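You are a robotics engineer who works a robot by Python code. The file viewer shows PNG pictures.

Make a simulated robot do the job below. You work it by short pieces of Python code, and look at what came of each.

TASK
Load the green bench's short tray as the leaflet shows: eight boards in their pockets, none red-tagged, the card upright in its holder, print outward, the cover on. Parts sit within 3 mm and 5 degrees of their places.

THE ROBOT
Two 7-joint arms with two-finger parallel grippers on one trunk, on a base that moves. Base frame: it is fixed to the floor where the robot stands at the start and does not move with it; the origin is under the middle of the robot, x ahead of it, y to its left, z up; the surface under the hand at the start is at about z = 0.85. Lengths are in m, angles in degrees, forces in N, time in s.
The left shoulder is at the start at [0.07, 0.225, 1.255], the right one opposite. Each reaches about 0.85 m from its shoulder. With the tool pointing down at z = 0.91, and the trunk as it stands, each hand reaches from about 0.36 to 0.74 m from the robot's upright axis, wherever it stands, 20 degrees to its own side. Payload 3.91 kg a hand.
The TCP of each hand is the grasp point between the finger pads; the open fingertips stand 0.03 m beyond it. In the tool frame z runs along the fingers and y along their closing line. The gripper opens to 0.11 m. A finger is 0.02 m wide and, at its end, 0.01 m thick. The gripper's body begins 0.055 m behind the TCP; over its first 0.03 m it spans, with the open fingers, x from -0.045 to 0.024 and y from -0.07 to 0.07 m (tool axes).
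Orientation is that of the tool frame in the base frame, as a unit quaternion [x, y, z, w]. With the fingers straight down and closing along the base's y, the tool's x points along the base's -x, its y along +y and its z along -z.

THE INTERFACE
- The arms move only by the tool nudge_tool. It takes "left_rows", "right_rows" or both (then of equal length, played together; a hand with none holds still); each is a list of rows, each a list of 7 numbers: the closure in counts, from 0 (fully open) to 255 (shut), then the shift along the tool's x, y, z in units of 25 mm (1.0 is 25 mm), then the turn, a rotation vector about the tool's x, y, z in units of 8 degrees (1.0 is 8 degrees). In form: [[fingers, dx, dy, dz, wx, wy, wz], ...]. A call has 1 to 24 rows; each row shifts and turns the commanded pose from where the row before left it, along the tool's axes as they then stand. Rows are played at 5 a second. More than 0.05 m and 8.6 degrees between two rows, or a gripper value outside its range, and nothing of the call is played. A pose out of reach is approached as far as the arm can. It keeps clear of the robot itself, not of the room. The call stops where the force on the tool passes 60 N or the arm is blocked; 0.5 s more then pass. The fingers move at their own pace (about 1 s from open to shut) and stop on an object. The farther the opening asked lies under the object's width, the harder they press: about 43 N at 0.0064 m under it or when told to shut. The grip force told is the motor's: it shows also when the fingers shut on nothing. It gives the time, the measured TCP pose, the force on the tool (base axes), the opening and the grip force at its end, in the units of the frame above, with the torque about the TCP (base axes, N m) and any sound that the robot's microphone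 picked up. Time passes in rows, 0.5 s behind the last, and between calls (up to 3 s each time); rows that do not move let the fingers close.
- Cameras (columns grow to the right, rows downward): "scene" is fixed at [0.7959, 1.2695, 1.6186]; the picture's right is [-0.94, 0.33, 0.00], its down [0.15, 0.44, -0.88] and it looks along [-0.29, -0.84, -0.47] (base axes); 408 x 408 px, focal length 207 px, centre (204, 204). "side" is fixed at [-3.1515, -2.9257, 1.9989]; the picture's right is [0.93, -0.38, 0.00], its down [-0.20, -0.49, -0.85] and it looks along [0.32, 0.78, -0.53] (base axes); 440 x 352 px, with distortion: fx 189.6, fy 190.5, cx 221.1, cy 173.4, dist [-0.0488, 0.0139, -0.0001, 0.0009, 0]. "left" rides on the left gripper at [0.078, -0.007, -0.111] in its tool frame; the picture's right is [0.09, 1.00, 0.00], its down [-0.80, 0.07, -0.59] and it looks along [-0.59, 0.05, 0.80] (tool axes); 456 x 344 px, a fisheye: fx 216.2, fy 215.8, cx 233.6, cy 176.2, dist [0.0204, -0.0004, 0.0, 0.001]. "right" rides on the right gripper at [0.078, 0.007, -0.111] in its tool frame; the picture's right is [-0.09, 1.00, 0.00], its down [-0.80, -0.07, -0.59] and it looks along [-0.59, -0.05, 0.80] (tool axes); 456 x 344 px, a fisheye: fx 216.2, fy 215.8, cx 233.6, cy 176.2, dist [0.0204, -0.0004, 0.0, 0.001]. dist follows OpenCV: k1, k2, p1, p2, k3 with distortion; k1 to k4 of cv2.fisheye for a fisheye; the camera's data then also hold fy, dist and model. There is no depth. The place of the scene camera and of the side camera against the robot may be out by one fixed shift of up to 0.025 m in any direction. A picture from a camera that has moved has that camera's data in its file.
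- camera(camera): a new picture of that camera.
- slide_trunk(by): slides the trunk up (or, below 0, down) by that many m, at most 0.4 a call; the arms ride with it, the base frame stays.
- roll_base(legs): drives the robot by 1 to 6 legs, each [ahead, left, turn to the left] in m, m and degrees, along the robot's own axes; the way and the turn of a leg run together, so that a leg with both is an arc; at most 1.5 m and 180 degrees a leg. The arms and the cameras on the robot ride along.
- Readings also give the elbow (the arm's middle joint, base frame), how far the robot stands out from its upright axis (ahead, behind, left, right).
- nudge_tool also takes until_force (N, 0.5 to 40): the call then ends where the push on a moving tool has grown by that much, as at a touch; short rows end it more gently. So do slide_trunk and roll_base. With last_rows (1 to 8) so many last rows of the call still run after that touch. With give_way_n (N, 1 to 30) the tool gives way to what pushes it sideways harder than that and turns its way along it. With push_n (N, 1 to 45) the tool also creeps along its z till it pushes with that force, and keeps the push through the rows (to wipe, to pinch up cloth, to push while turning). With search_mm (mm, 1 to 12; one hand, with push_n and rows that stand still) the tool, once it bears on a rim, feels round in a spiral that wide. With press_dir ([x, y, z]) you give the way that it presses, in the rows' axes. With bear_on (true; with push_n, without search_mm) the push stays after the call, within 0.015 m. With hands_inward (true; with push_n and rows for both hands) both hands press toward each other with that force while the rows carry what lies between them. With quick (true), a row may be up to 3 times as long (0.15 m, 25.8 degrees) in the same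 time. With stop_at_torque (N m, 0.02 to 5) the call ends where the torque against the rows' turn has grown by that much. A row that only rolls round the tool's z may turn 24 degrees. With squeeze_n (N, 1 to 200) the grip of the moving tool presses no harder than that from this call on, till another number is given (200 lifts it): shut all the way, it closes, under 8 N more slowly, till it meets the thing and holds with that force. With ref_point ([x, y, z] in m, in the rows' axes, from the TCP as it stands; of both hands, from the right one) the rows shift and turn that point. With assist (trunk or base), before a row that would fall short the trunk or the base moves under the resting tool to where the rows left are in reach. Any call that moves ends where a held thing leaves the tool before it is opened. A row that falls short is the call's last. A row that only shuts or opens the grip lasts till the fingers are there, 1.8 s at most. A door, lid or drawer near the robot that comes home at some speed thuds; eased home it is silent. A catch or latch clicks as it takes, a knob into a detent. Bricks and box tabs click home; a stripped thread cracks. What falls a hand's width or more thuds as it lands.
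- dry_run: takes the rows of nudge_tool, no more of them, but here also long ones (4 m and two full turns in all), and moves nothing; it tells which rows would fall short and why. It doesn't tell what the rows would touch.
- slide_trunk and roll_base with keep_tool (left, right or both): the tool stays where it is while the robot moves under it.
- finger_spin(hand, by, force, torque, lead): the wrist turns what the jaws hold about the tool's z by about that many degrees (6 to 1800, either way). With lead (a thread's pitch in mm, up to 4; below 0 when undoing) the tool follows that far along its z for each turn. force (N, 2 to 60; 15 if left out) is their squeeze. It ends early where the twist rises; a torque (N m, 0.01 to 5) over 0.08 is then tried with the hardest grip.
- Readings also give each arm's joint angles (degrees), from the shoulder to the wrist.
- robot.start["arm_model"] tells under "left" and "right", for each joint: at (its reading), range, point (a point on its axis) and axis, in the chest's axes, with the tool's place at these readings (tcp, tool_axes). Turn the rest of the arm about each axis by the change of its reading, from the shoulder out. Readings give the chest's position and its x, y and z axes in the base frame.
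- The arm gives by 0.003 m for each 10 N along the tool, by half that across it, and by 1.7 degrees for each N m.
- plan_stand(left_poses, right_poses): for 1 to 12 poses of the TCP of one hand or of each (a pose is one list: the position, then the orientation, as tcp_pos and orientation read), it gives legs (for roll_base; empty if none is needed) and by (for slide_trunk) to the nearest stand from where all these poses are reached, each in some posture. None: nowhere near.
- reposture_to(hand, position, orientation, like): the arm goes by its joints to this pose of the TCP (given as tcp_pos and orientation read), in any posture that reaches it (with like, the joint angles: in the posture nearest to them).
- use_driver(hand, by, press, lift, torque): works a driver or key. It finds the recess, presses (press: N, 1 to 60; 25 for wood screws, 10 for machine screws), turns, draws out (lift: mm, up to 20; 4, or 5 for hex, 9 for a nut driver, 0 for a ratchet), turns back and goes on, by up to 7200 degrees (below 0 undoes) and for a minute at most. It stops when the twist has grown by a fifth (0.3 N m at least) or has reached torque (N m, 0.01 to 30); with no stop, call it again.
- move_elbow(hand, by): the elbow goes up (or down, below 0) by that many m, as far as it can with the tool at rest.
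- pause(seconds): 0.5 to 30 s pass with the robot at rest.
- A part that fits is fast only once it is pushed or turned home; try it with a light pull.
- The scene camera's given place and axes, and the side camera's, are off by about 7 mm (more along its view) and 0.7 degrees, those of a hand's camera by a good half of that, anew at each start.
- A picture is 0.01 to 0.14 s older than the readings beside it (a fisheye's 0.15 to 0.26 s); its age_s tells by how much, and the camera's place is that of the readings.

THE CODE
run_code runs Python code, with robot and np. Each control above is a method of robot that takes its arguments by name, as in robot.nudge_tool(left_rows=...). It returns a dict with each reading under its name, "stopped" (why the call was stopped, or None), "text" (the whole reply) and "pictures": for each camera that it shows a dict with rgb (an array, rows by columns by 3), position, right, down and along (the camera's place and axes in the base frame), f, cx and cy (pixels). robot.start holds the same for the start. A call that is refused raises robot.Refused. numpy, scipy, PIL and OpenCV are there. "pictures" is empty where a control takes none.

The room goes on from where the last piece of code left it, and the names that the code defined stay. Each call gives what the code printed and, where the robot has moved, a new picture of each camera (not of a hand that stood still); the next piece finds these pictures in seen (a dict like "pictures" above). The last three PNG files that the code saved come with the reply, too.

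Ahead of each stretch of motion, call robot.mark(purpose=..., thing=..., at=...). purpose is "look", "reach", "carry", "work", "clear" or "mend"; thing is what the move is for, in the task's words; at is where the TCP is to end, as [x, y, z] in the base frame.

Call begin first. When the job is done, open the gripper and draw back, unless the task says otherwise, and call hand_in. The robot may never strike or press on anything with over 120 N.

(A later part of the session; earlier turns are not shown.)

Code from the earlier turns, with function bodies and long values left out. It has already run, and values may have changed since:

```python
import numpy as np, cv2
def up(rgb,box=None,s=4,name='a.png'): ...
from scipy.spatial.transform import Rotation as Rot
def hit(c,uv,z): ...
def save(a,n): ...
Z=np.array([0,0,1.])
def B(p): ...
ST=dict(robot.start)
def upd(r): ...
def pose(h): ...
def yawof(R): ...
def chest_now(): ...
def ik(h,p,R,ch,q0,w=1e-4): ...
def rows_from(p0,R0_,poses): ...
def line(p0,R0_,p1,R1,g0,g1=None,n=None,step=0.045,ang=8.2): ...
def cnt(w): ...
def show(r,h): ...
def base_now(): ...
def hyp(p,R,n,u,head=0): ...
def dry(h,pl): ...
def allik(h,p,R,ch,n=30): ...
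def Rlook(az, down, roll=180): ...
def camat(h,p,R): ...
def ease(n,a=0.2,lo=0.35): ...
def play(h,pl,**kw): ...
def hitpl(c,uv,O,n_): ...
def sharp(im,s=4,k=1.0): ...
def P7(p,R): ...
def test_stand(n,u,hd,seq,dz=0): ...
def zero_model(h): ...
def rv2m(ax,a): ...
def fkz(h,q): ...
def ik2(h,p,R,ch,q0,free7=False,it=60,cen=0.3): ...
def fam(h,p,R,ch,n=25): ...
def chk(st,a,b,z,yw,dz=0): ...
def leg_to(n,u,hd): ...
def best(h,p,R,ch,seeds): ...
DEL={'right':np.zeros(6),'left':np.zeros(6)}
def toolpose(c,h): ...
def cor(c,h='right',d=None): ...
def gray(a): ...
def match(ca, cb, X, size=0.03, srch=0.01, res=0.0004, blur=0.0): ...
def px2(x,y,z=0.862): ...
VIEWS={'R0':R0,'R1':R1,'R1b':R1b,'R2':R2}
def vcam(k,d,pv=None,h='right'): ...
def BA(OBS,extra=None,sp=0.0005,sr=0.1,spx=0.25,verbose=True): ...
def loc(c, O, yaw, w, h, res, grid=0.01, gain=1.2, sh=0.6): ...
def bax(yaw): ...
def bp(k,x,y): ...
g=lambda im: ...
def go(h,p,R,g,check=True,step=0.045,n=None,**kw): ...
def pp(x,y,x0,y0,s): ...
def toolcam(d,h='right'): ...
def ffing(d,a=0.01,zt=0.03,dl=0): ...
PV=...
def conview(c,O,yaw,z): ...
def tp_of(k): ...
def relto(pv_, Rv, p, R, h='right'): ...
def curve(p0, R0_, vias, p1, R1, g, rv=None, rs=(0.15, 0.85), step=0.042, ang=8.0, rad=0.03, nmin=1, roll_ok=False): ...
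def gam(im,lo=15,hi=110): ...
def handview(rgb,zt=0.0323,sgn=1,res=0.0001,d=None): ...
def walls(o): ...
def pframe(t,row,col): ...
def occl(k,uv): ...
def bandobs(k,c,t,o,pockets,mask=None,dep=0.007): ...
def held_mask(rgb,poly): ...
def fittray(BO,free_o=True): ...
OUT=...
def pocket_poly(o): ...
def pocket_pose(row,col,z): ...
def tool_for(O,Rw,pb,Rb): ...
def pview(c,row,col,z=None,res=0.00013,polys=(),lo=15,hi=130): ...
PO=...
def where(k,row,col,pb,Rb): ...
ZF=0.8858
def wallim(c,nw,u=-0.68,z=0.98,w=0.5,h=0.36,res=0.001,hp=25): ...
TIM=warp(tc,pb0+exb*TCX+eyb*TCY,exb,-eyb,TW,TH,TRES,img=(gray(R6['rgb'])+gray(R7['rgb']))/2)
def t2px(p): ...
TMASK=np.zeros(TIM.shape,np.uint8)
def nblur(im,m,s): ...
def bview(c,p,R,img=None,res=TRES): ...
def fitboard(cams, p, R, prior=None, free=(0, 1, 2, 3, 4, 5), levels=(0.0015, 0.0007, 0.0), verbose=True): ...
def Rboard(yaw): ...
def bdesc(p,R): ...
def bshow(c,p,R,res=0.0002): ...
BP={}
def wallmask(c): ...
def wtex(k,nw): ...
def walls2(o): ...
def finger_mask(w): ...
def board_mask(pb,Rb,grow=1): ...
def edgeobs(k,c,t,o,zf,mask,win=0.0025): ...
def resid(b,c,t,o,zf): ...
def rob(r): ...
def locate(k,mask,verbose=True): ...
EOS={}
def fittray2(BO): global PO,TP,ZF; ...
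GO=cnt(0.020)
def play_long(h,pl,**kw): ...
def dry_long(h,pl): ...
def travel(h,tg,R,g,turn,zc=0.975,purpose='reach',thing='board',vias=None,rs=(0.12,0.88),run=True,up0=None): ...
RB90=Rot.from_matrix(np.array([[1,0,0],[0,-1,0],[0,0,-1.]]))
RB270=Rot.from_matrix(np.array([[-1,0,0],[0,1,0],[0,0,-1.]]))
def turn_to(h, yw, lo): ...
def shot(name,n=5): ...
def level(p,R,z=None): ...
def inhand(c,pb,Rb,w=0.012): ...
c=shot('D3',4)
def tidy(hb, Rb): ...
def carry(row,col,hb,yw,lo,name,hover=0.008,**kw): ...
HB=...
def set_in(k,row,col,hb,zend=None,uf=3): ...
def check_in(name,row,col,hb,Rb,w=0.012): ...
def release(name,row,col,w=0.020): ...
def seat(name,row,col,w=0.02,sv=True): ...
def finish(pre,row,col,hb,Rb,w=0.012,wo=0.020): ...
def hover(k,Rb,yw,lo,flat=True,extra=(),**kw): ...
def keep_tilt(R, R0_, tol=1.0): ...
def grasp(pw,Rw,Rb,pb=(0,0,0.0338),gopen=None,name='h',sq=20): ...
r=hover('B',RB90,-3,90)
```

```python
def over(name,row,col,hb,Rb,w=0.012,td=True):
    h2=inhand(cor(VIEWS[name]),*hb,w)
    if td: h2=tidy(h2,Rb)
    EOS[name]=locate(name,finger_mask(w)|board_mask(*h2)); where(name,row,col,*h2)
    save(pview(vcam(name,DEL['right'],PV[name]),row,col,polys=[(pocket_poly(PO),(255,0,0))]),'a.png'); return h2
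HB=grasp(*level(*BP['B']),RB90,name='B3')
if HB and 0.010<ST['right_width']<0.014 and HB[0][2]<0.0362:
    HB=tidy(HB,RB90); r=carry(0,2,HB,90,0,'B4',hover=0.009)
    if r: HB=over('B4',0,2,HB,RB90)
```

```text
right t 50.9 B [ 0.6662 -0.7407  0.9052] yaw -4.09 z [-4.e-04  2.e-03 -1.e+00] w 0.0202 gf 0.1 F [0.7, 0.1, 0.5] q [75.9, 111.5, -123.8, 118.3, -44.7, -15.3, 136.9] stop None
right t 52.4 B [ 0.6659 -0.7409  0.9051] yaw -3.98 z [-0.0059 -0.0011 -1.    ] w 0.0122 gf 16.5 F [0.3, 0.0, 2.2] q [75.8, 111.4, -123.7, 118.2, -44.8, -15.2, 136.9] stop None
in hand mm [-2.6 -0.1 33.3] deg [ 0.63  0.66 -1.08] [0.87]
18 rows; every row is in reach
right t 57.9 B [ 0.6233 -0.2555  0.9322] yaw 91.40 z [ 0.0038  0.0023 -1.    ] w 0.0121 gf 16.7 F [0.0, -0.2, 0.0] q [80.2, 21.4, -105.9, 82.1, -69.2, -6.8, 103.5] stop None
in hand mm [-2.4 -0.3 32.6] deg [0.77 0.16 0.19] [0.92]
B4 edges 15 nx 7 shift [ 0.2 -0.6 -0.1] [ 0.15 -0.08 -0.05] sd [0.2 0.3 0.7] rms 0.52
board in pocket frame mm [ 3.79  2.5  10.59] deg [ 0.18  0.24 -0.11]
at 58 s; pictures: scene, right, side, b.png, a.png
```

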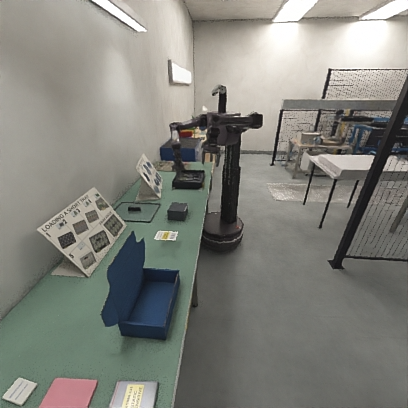

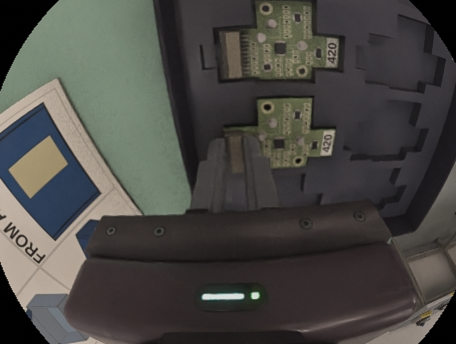

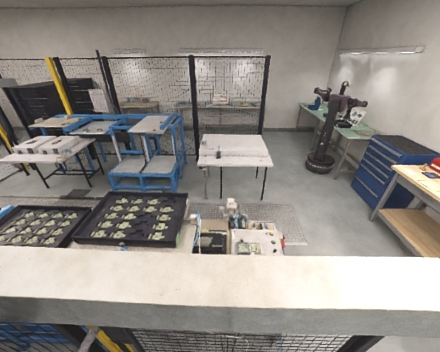

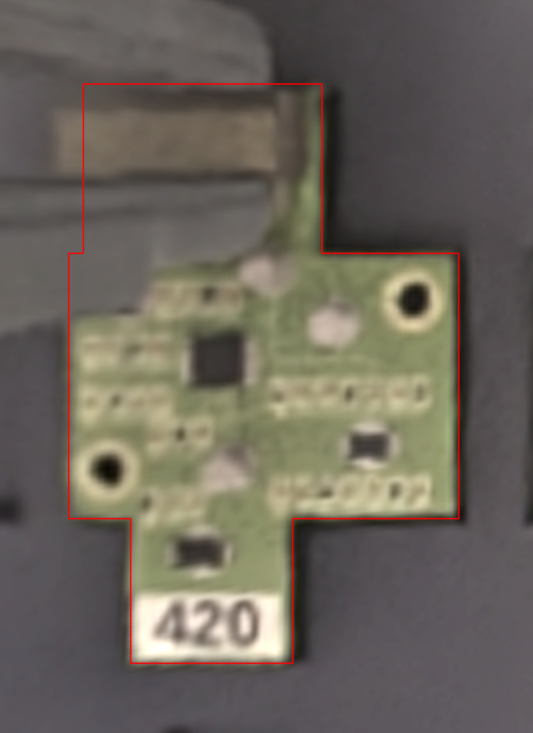

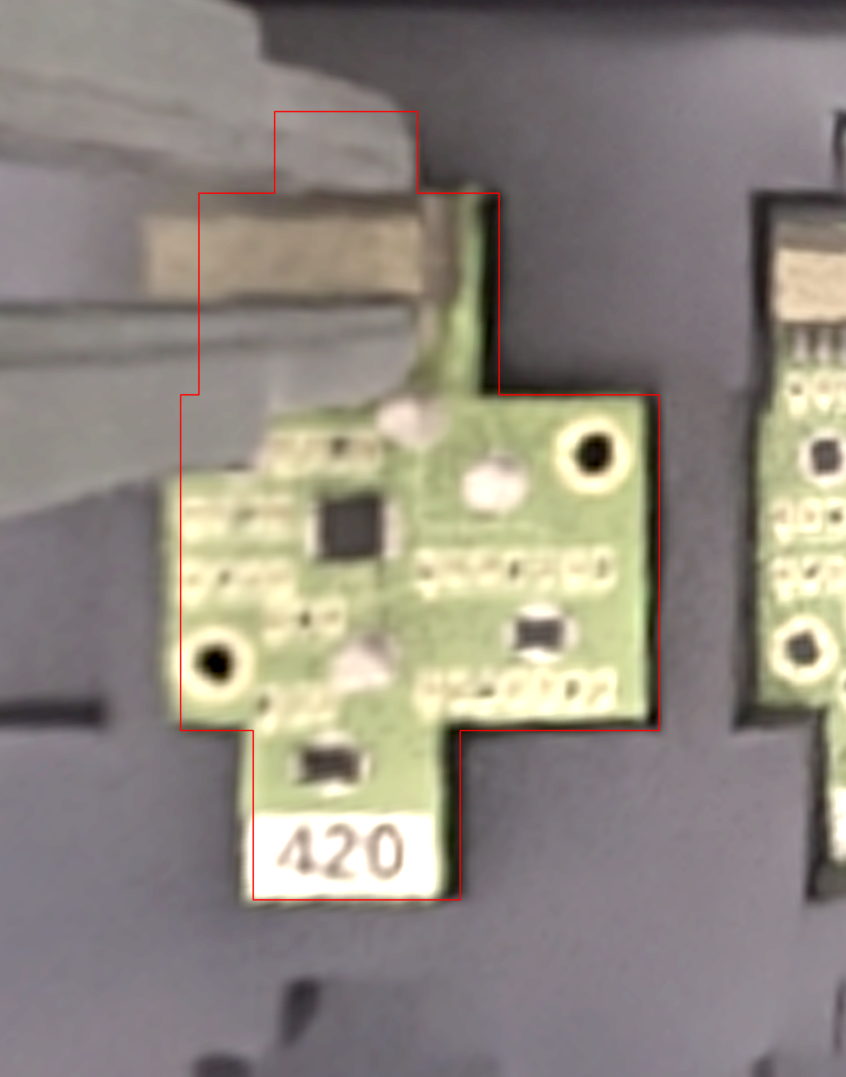

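```python
def aim(k,row,col,hb,z,gain=1.0):
    pb,Rb=hb; pv_,Rv=tp_of(k); O,Rw=pocket_pose(row,col,z); p,R=tool_for(O,Rw,pb,Rb); R=keep_tilt(R,Rv,1.2)
    piv=np.array([0.005,-0.04,0]); tgt=O+Rw.apply(piv); now=pv_+Rv.apply(pb+Rb.apply(piv)); tgt[:2]=now[:2]+gain*(tgt[:2]-now[:2])
    p=tgt-R.apply(pb+Rb.apply(piv)); return relto(pv_,Rv,p,R)
def line_up(k,name,row,col,hb,w=0.012,gain=0.8):
    p1,R=aim(k,row,col,hb,ZF+0.0052,gain); p0,R0_=pose('right')
    robot.mark(purpose='carry',thing='board',at=[float(x) for x in p1])
    pa=p0+(p1-p0)*np.array([.75,.75,.5]); r=play('right',[(pa,R,255),(p1,R,255)])
    shot(name,5); EOS[name]=locate(name,finger_mask(w)|board_mask(*hb)); return where(name,row,col,*hb)
def sink(k,row,col,hb,gain=0.8,dend=0.0060):
    pv_,Rv=tp_of(k); z1=(pv_+Rv.apply(hb[0]))[2]; zend=ZF-dend
    p2,R=aim(k,row,col,hb,zend,gain); p0,R0_=pose('right'); p1=p2.copy(); p1[2]=p0[2]-max(0,min(0.001,z1-ZF-0.004))
    n=int(np.ceil((p1[2]-p2[2])/0.0018)); pl=[(p1,R,255)]+[(p1+(p2-p1)*(i+1)/n,R,255) for i in range(n)]
    robot.mark(purpose='carry',thing='board',at=[float(x) for x in p2])
    return play('right',pl,until_force=3)
def place(pre,row,col,hb,Rb,w=0.012,wo=0.020):
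    e,a_=where(pre+'4',row,col,*hb); k=pre+'4'
    if np.hypot(e[0],e[1])>0.0015:
        e,a_=line_up(k,pre+'4b',row,col,hb,w); k=pre+'4b'
    if np.hypot(e[0],e[1])>0.003: print('still off'); return
    sink(k,row,col,hb); return finish(pre,row,col,hb,Rb,w,wo)
_=place('B',0,2,HB,RB90)
```

```text
board in pocket frame mm [ 3.79  2.5  10.59] deg [ 0.18  0.24 -0.11]
right t 58.8 B [ 0.6208 -0.2511  0.9257] yaw 91.40 z [ 0.0038  0.0023 -1.    ] w 0.0121 gf 16.3 F [-0.2, -0.8, 0.5] q [79.6, 20.2, -106.0, 80.8, -68.8, -7.0, 103.4] stop None
B4b edges 13 nx 6 shift [ 1.6 -1.7 -1.1] [-0.04 -0.05 -0.12] sd [0.2 0.3 0.7] rms 0.65
board in pocket frame mm [-0.34  0.26  5.51] deg [ 0.18  0.07 -0.15]
right t 60.0 B [ 0.6221 -0.2501  0.9261] yaw 91.97 z [ 0.0011  0.0017 -1.    ] w 0.0121 gf 17.5 F [0.0, -0.2, 0.3] q [79.5, 20.0, -106.0, 80.4, -68.9, -6.8, 102.7] stop stopped in row 3 (right hand): the force on the tool changed by as much as was asked; the commanded pose now lies on the row's line, as far along as the tool got
in hand mm [-2.4 -0.3 32.4] deg [0.68 0.38 0.03] [0.91]
B5 edges 13 nx 6 shift [ 0.7 -2.  -1. ] [ 0.04 -0.06 -0.04] sd [0.2 0.3 0.7] rms 0.67
board in pocket frame mm [-0.9   0.54  5.49] deg [0.68 0.52 0.44]
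NOT RELEASED
at 60 s; pictures: scene, right, side, b.png, a.png
```

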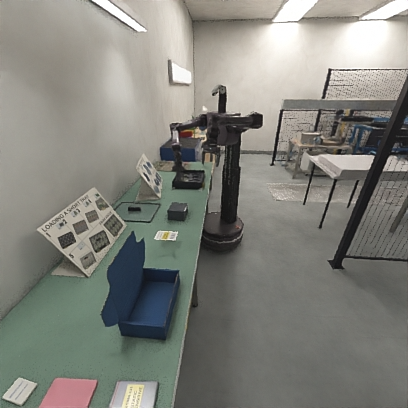

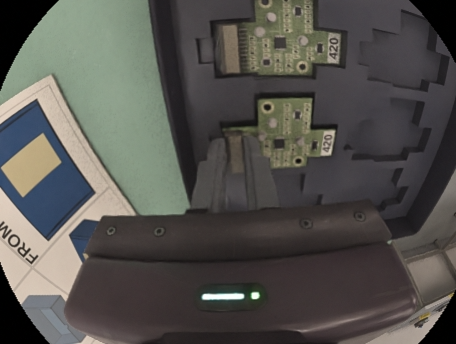

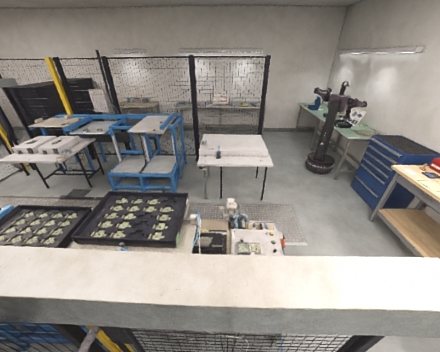

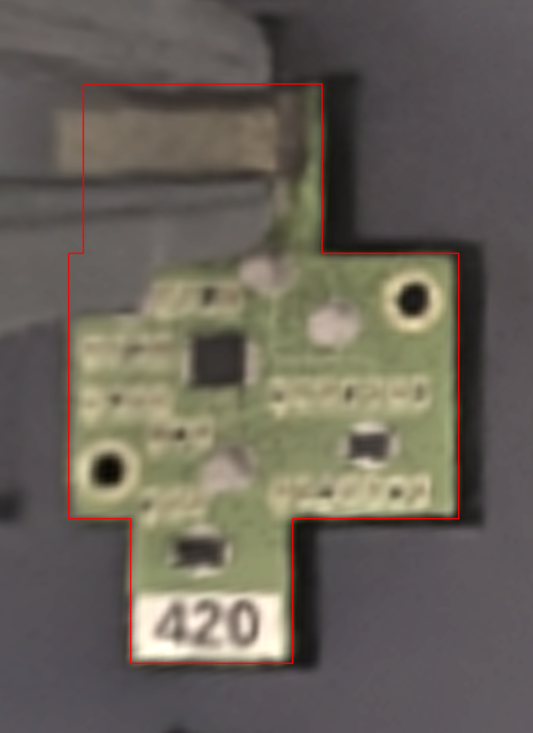

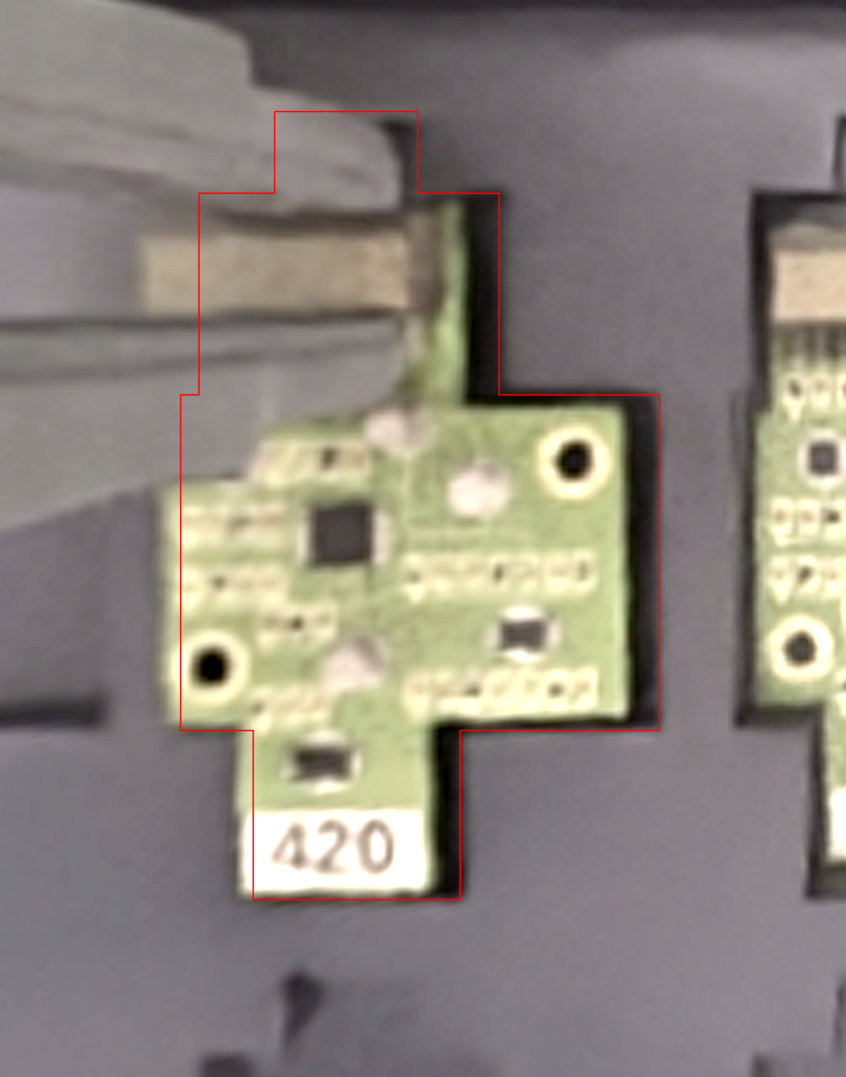

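```python
def sink(k,row,col,hb,gain=0.8,tip=0.0303):
    pv_,Rv=tp_of(k); z1=(pv_+Rv.apply(hb[0]))[2]; zend=ZF-(hb[0][2]-tip)-0.0008
    p2,R=aim(k,row,col,hb,zend,gain); p0,R0_=pose('right'); p1=p2.copy(); p1[2]=p0[2]-max(0,min(0.001,z1-ZF-0.004))
    n=int(np.ceil((p1[2]-p2[2])/0.002)); pl=[(p1,R,255)]+[(p1+(p2-p1)*(i+1)/n,R,255) for i in range(n)]
    robot.mark(purpose='carry',thing='board',at=[float(x) for x in p2])
    return play('right',pl,until_force=5)
r=sink('B5',0,2,HB); _=finish('B',0,2,HB,RB90)
```

```text
right t 61.2 B [ 0.6216 -0.2508  0.9257] yaw 91.56 z [ 6.0e-04 -2.8e-03 -1.0e+00] w 0.0121 gf 16.1 F [-0.2, 0.2, -0.4] q [79.4, 20.1, -105.8, 80.3, -69.1, -7.0, 103.0] stop stopped in row 4 (right hand): the force on the tool changed by as much as was asked; the commanded pose now lies on the row's line, as far along as the tool got
in hand mm [-2.6 -0.3 32.6] deg [0.39 0.89 0.17] [0.92]
B5 edges 13 nx 6 shift [ 1.  -1.7 -0.3] [ 0.08 -0.01 -0.04] sd [0.2 0.3 0.7] rms 0.73
board in pocket frame mm [-1.27  0.54  5.19] deg [0.45 0.94 0.01]
NOT RELEASED
at 61 s; pictures: scene, side, b.png, a.png
```

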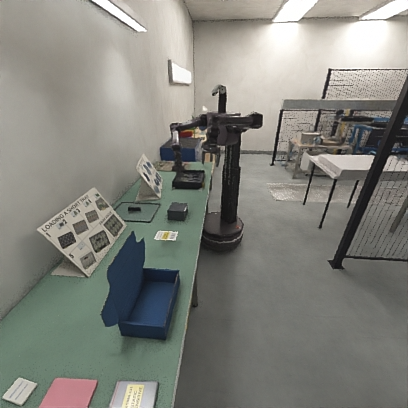

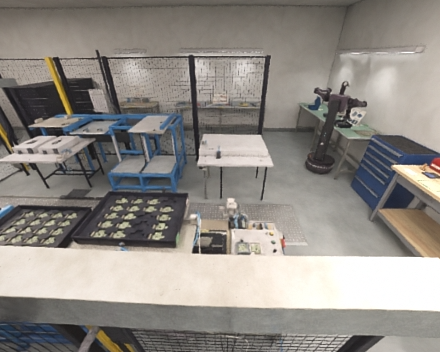

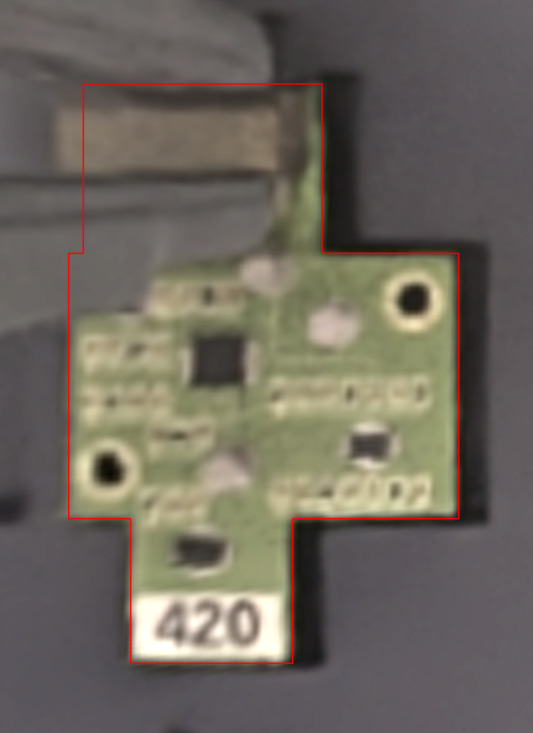

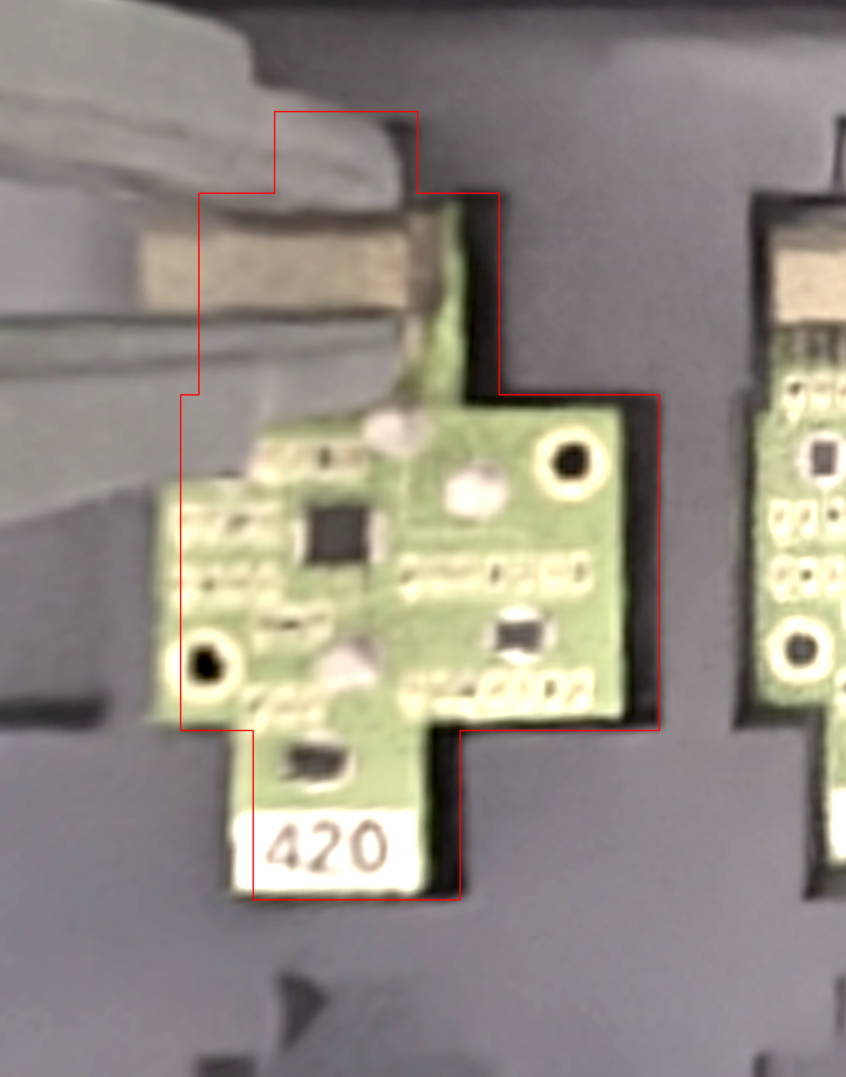

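```python
BIAS=np.array([0.0005,0,0])
def aim(k,row,col,hb,z,gain=1.0):
    pb,Rb=hb; pv_,Rv=tp_of(k); O,Rw=pocket_pose(row,col,z); O=O+Rw.apply(BIAS); p,R=tool_for(O,Rw,pb,Rb); R=keep_tilt(R,Rv,1.2)
    piv=np.array([0.005,-0.04,0]); tgt=O+Rw.apply(piv); now=pv_+Rv.apply(pb+Rb.apply(piv)); tgt[:2]=now[:2]+gain*(tgt[:2]-now[:2])
    p=tgt-R.apply(pb+Rb.apply(piv)); return relto(pv_,Rv,p,R)
p1,R=aim('B5',0,2,HB,ZF+0.0060,1.0)
robot.mark(purpose='mend',thing='board',at=[float(x) for x in p1])
r=play('right',[(p1,R,255)])
shot('B5b',5); locate('B5b',finger_mask(0.012)|board_mask(*HB)); e,a_=where('B5b',0,2,*HB)
if -0.0003<e[0]<0.0014 and abs(e[1])<0.0012:
    r=sink('B5b',0,2,HB,gain=0.5); _=finish('B',0,2,HB,RB90)
```

```text
right t 62.5 B [ 0.62   -0.2523  0.9273] yaw 91.56 z [ 2.8e-03  6.0e-04 -1.0e+00] w 0.0121 gf 16.7 F [-0.2, -0.4, 0.8] q [79.4, 20.3, -105.6, 80.8, -69.3, -7.2, 103.3] stop None
B5b edges 13 nx 6 shift [ 0.4 -0.8  0.2] [ 0.07 -0.01 -0.09] sd [0.2 0.3 0.7] rms 0.59
board in pocket frame mm [ 0.01 -1.11  5.34] deg [ 0.07 -0.   -0.1 ]
right t 63.9 B [ 0.6204 -0.2516  0.9247] yaw 91.24 z [ 0.0021  0.0034 -1.    ] w 0.0121 gf 16.7 F [-0.3, 0.1, 0.2] q [79.1, 20.4, -105.5, 80.7, -69.0, -7.4, 103.0] stop stopped in row 4 (right hand): the force on the tool changed by as much as was asked; the commanded pose now lies on the row's line, as far along as the tool got
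in hand mm [-2.7 -0.3 32.6] deg [0.29 1.48 0.2 ] [0.92]
B5 edges 13 nx 6 shift [ 0.8 -1.2 -0.1] [ 0.05 -0.04 -0.1 ] sd [0.2 0.3 0.7] rms 0.6
board in pocket frame mm [-0.86  0.03  4.91] deg [0.42 1.65 0.1 ]
NOT RELEASED
at 64 s; pictures: scene, side, b.png, a.png
```

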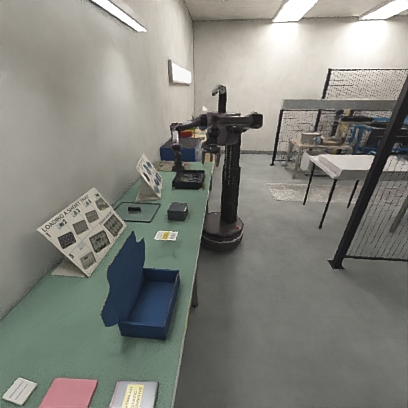

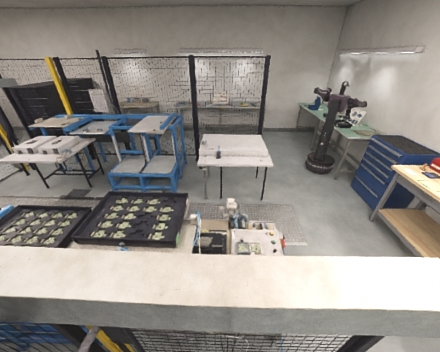

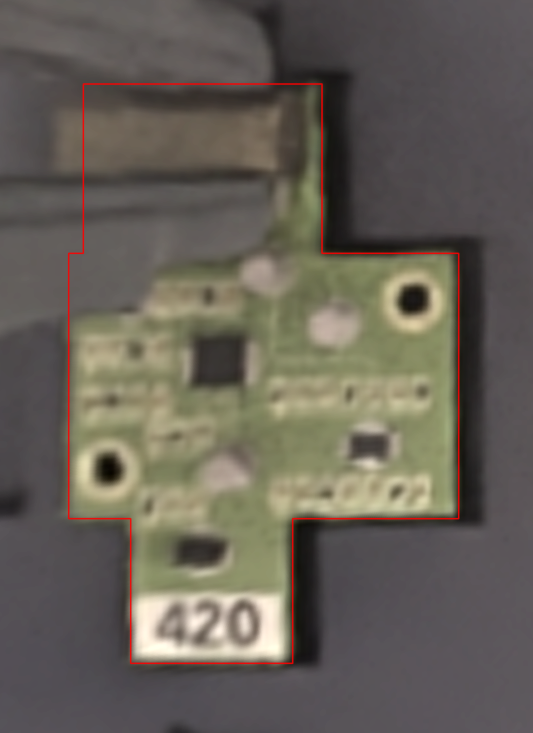

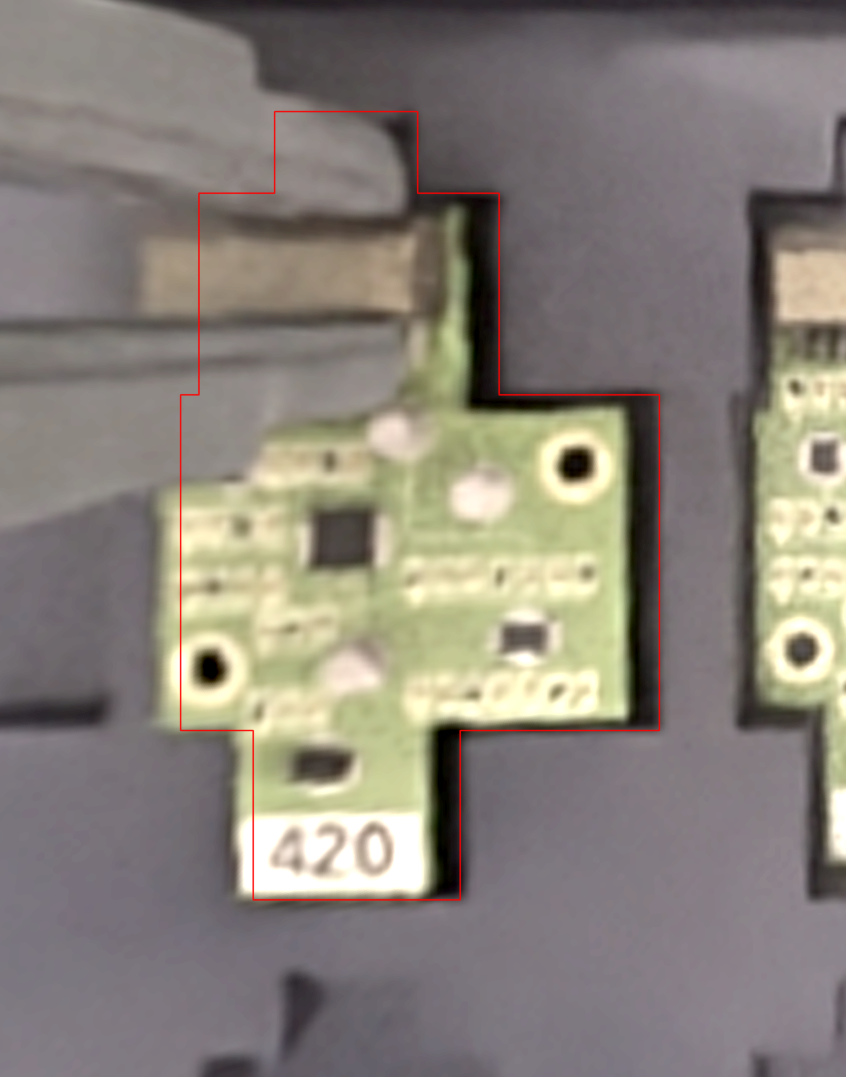

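```python
HB2=inhand(cor(VIEWS['B5']),*HB); BIAS=np.array([0.0011,0,0])
pv_,Rv=tp_of('B5'); p0,R0_=pose('right')
O,Rw=pocket_pose(0,2,ZF); ex=Rw.as_matrix()[:,0]
p1=p0+ex*0.0020+Z*0.0003; p2=p1.copy(); p2[2]=p0[2]-0.0049-0.0030
pl=[(p1,R0_,255),(p1,R0_,255)]+[(p1+(p2-p1)*(i+1)/5,R0_,255) for i in range(5)]
robot.mark(purpose='mend',thing='board',at=[float(x) for x in p2])
r=play('right',pl,until_force=5)
def finish(pre,row,col,hb,Rb,w=0.012,wo=0.020):
    e,a_=check_in(pre+'5',row,col,hb,Rb,w)
    if max(abs(e[0]-0.0005),abs(e[1]))<0.002 and e[2]<0.0003 and np.abs(a_).max()<2.5: return release(pre+'6',row,col,wo)
    print('NOT RELEASED')
_=finish('B',0,2,HB,RB90)
```

```text
in hand mm [-2.7 -0.3 32.6] deg [0.29 1.48 0.2 ] [0.92]
right t 66.0 B [ 0.6205 -0.2545  0.9172] yaw 91.24 z [ 0.0043  0.0068 -1.    ] w 0.0121 gf 16.7 F [-0.4, 1.1, 1.9] q [78.3, 20.7, -105.8, 80.6, -68.1, -8.0, 102.5] stop None
in hand mm [-3.3 -0.  34. ] deg [-0.24  1.15  0.28] [0.86]
B5 edges 18 nx 11 shift [-0.3 -1.2 -0.3] [-0.09 -0.07 -0.1 ] sd [0.2 0.2 0.5] rms 0.4
board in pocket frame mm [ 1.88 -1.14 -4.03] deg [-0.14  1.25  0.18]
right t 66.8 B [ 0.6206 -0.2554  0.9182] yaw 91.24 z [ 0.0043  0.0068 -1.    ] w 0.0201 gf 0.0 F [-0.8, 0.3, 2.4] q [78.3, 20.8, -105.8, 80.6, -68.1, -8.0, 102.5] stop None
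B6 edges 21 nx 12 shift [-0.7 -1.2 -0.5] [ 0.08  0.03 -0.03] sd [0.2 0.2 0.4] rms 0.6
seat 0 2 mm [ 2.6 -1.   1.2] deg [ 0.2 -0.1 -0.5] [0.79]
at 67 s; pictures: scene, right, side, b.png, a.png, c.png
```

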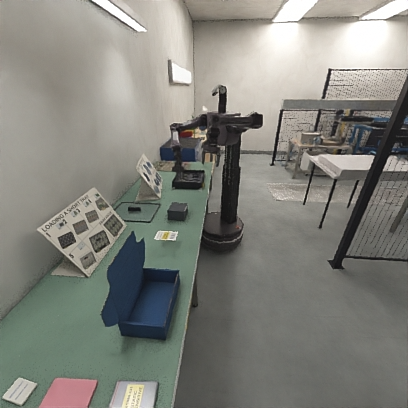

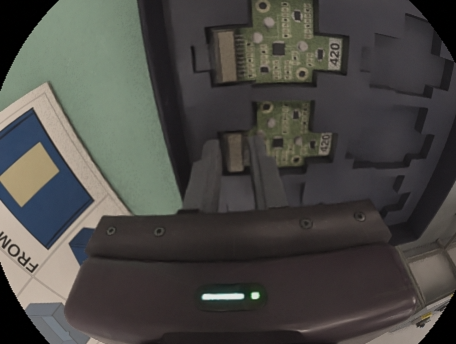

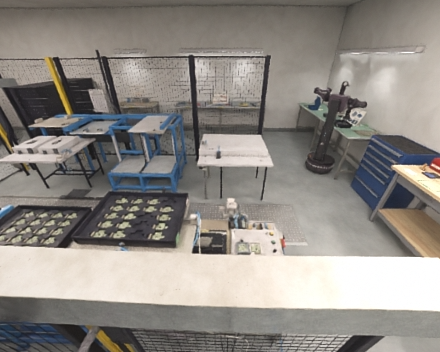

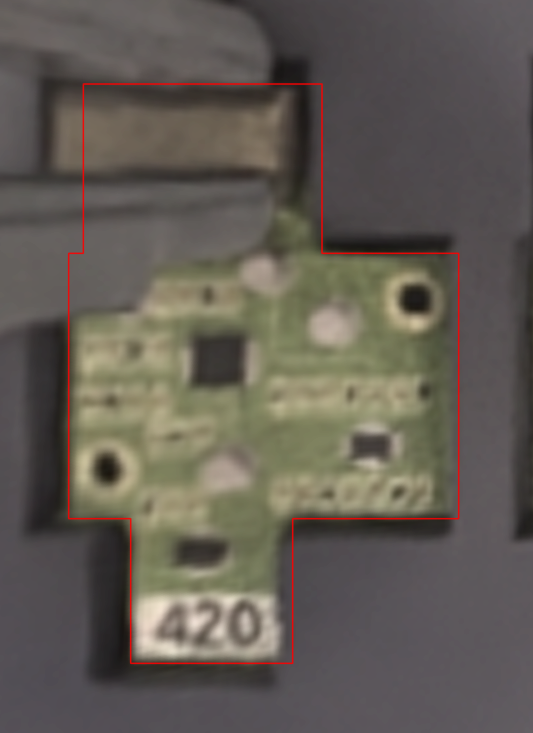

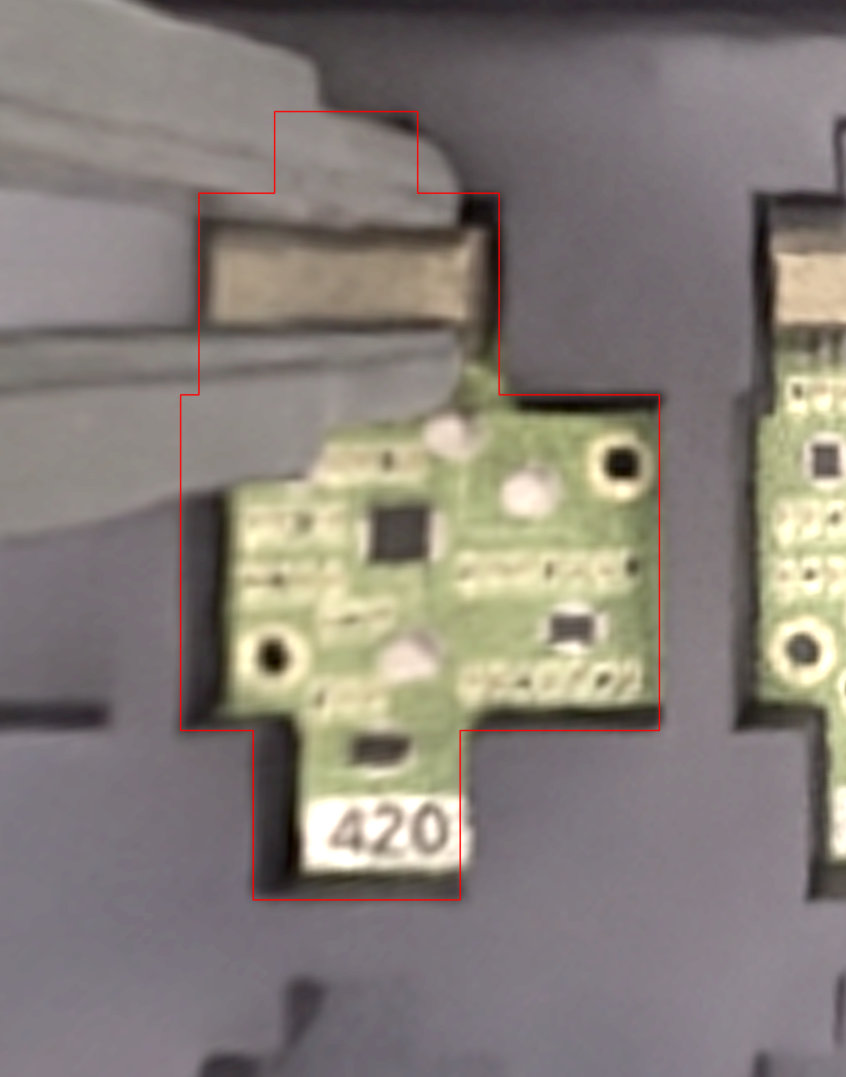

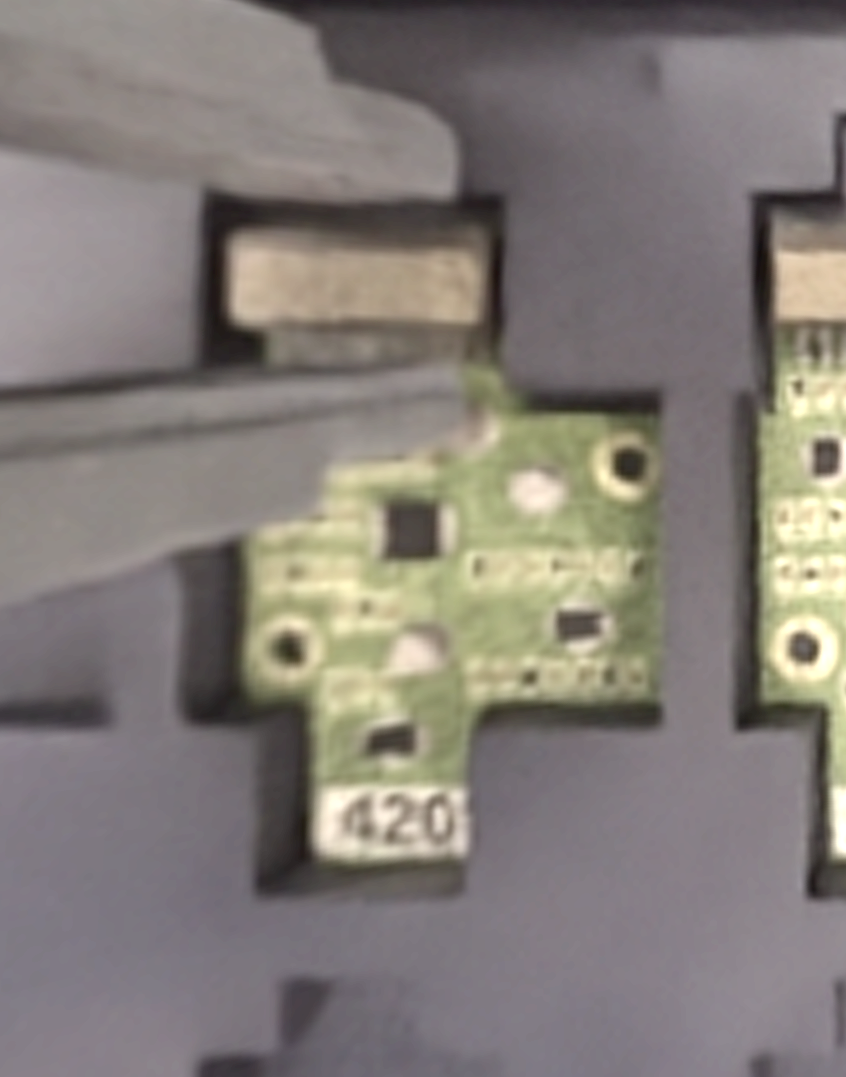

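```python
TMASK0=TMASK.copy(); TMASKP=TMASK0&cv2.erode(cv2.fillPoly(np.zeros(TIM.shape,np.uint8),[np.round(t2px(OUT)).astype(np.int32)],1),np.ones((9,27),np.uint8))
def seat(name,row,col,w=0.02,sv=True):
    global TMASK
    c=vcam(name,DEL['right'],PV[name]); O,Rw=pocket_pose(row,col,0.8785); TMASK=TMASKP
    try: p,R,sc=fitboard([(c,finger_mask(w))],O,Rw,levels=(0.001,0.0))
    finally: TMASK=TMASK0
    print('seat',row,col,'mm',np.round(Rw.inv().apply(p-O)*1000,1),'deg',np.round(np.degrees((Rw.inv()*R).as_rotvec()),1),sc)
    if sv: save(pview(c,row,col),'c.png')
    return p,R
_=seat('B6',0,2,sv=False); _=seat('B6',0,1,sv=False)
r=hover('A',RB270,90,90)
```

```text
seat 0 2 mm [ 2.6 -1.   1.3] deg [ 0.2  0.  -0.6] [0.82]
seat 0 1 mm [ 0.4 -0.7  2.8] deg [ 1.  -0.4  0. ] [0.86]
12 rows; every row is in reach
right t 69.8 B [ 0.6322 -0.6172  0.9257] yaw 90.48 z [-5.0e-04 -4.4e-03 -1.0e+00] w 0.0201 gf 0.0 F [0.5, 0.0, -0.8] q [78.3, 92.3, -120.2, 128.0, -54.7, -24.0, 71.5] stop None
con [ 0.6277 -0.6182  0.8736] yaw -179.83  pitch(con up) 1.8 roll(lobe up) 0.2 [0.87]
at 70 s; pictures: scene, right, side, a.png, b.png
```

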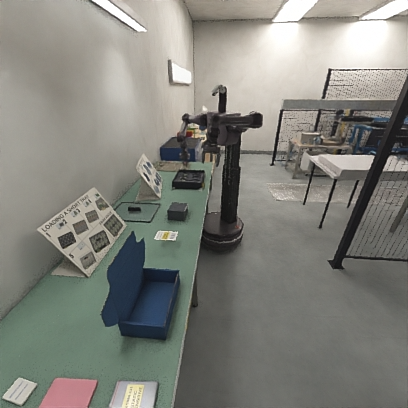

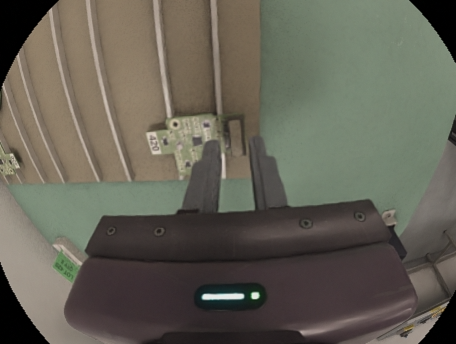

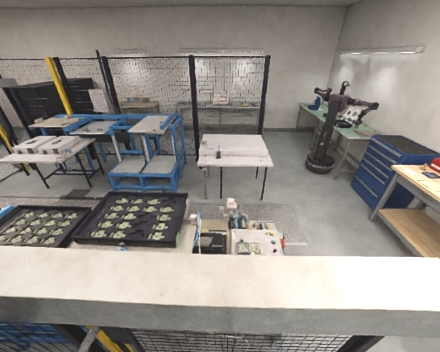

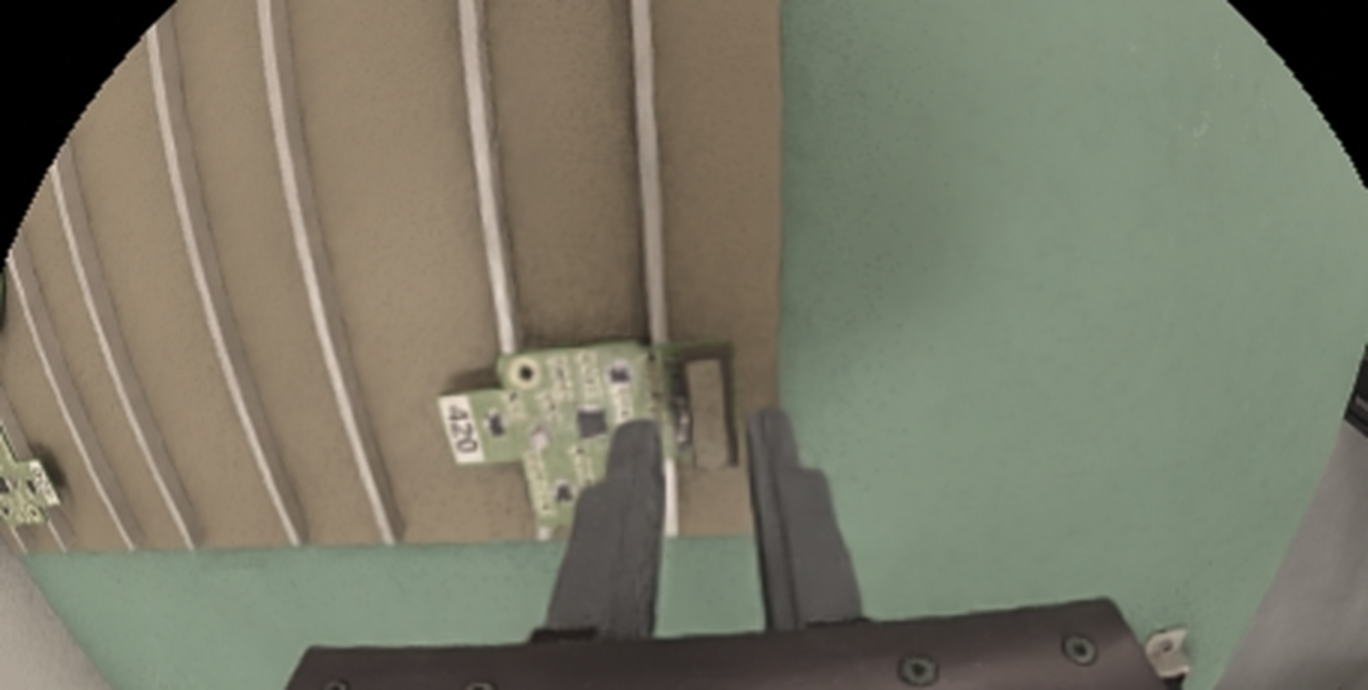

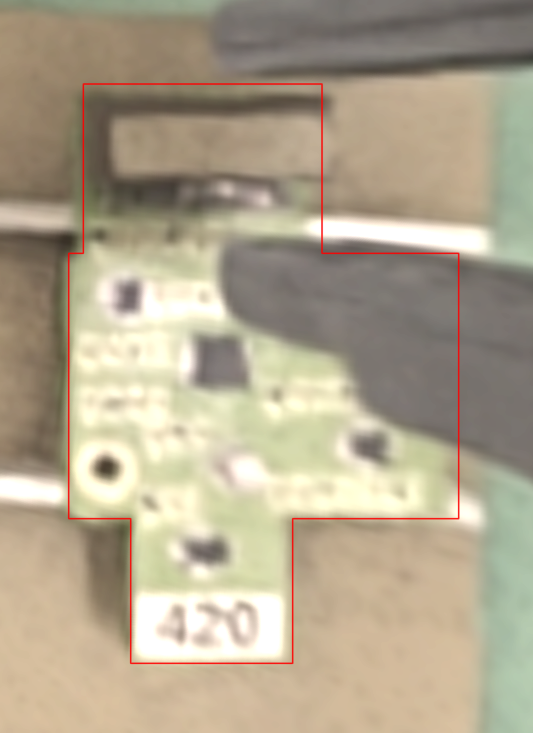

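```python
c=cor(VIEWS['A1']); p,R=level(*BP['A']); p[2]=0.8706
p,R,sc=fitboard([(c,finger_mask(0.02))],p,R,free=(0,1,5),levels=(0.001,0)); print(bdesc(p,R),sc)
# connector top seen directly, as a check
print('connector top',B(hit(c,pp(710,413,0,0,3),0.8786)))
BP['A']=(p,R)
HB=grasp(p,R,RB270,pb=(0,0,0.0335),name='A3')
up(VIEWS['A3']['rgb'],(130,70,300,200),8,'a.png') if HB else None
```

```text
con [ 0.628  -0.6173  0.8706] yaw 179.80  pitch(con up) 0.0 roll(lobe up) 0.0 [0.87]
connector top [ 0.6288 -0.6184  0.8786]
right t 71.8 B [ 0.6296 -0.6157  0.9035] yaw 89.40 z [-0.0033 -0.005  -1.    ] w 0.0201 gf 0.1 F [-0.2, -0.4, 0.9] q [75.3, 89.0, -122.2, 125.4, -49.3, -25.3, 71.6] stop None
right t 73.3 B [ 0.63   -0.6156  0.9037] yaw 89.39 z [ 0.0018 -0.0083 -1.    ] w 0.0123 gf 16.6 F [-1.6, 0.3, -0.3] q [75.2, 88.9, -122.0, 125.4, -49.4, -25.6, 71.8] stop None
in hand mm [ 1.4  0.7 29.2] deg [ 0.73 -0.74 -0.43] [0.87]
at 73 s; pictures: scene, right, side, b.png, a.png
```

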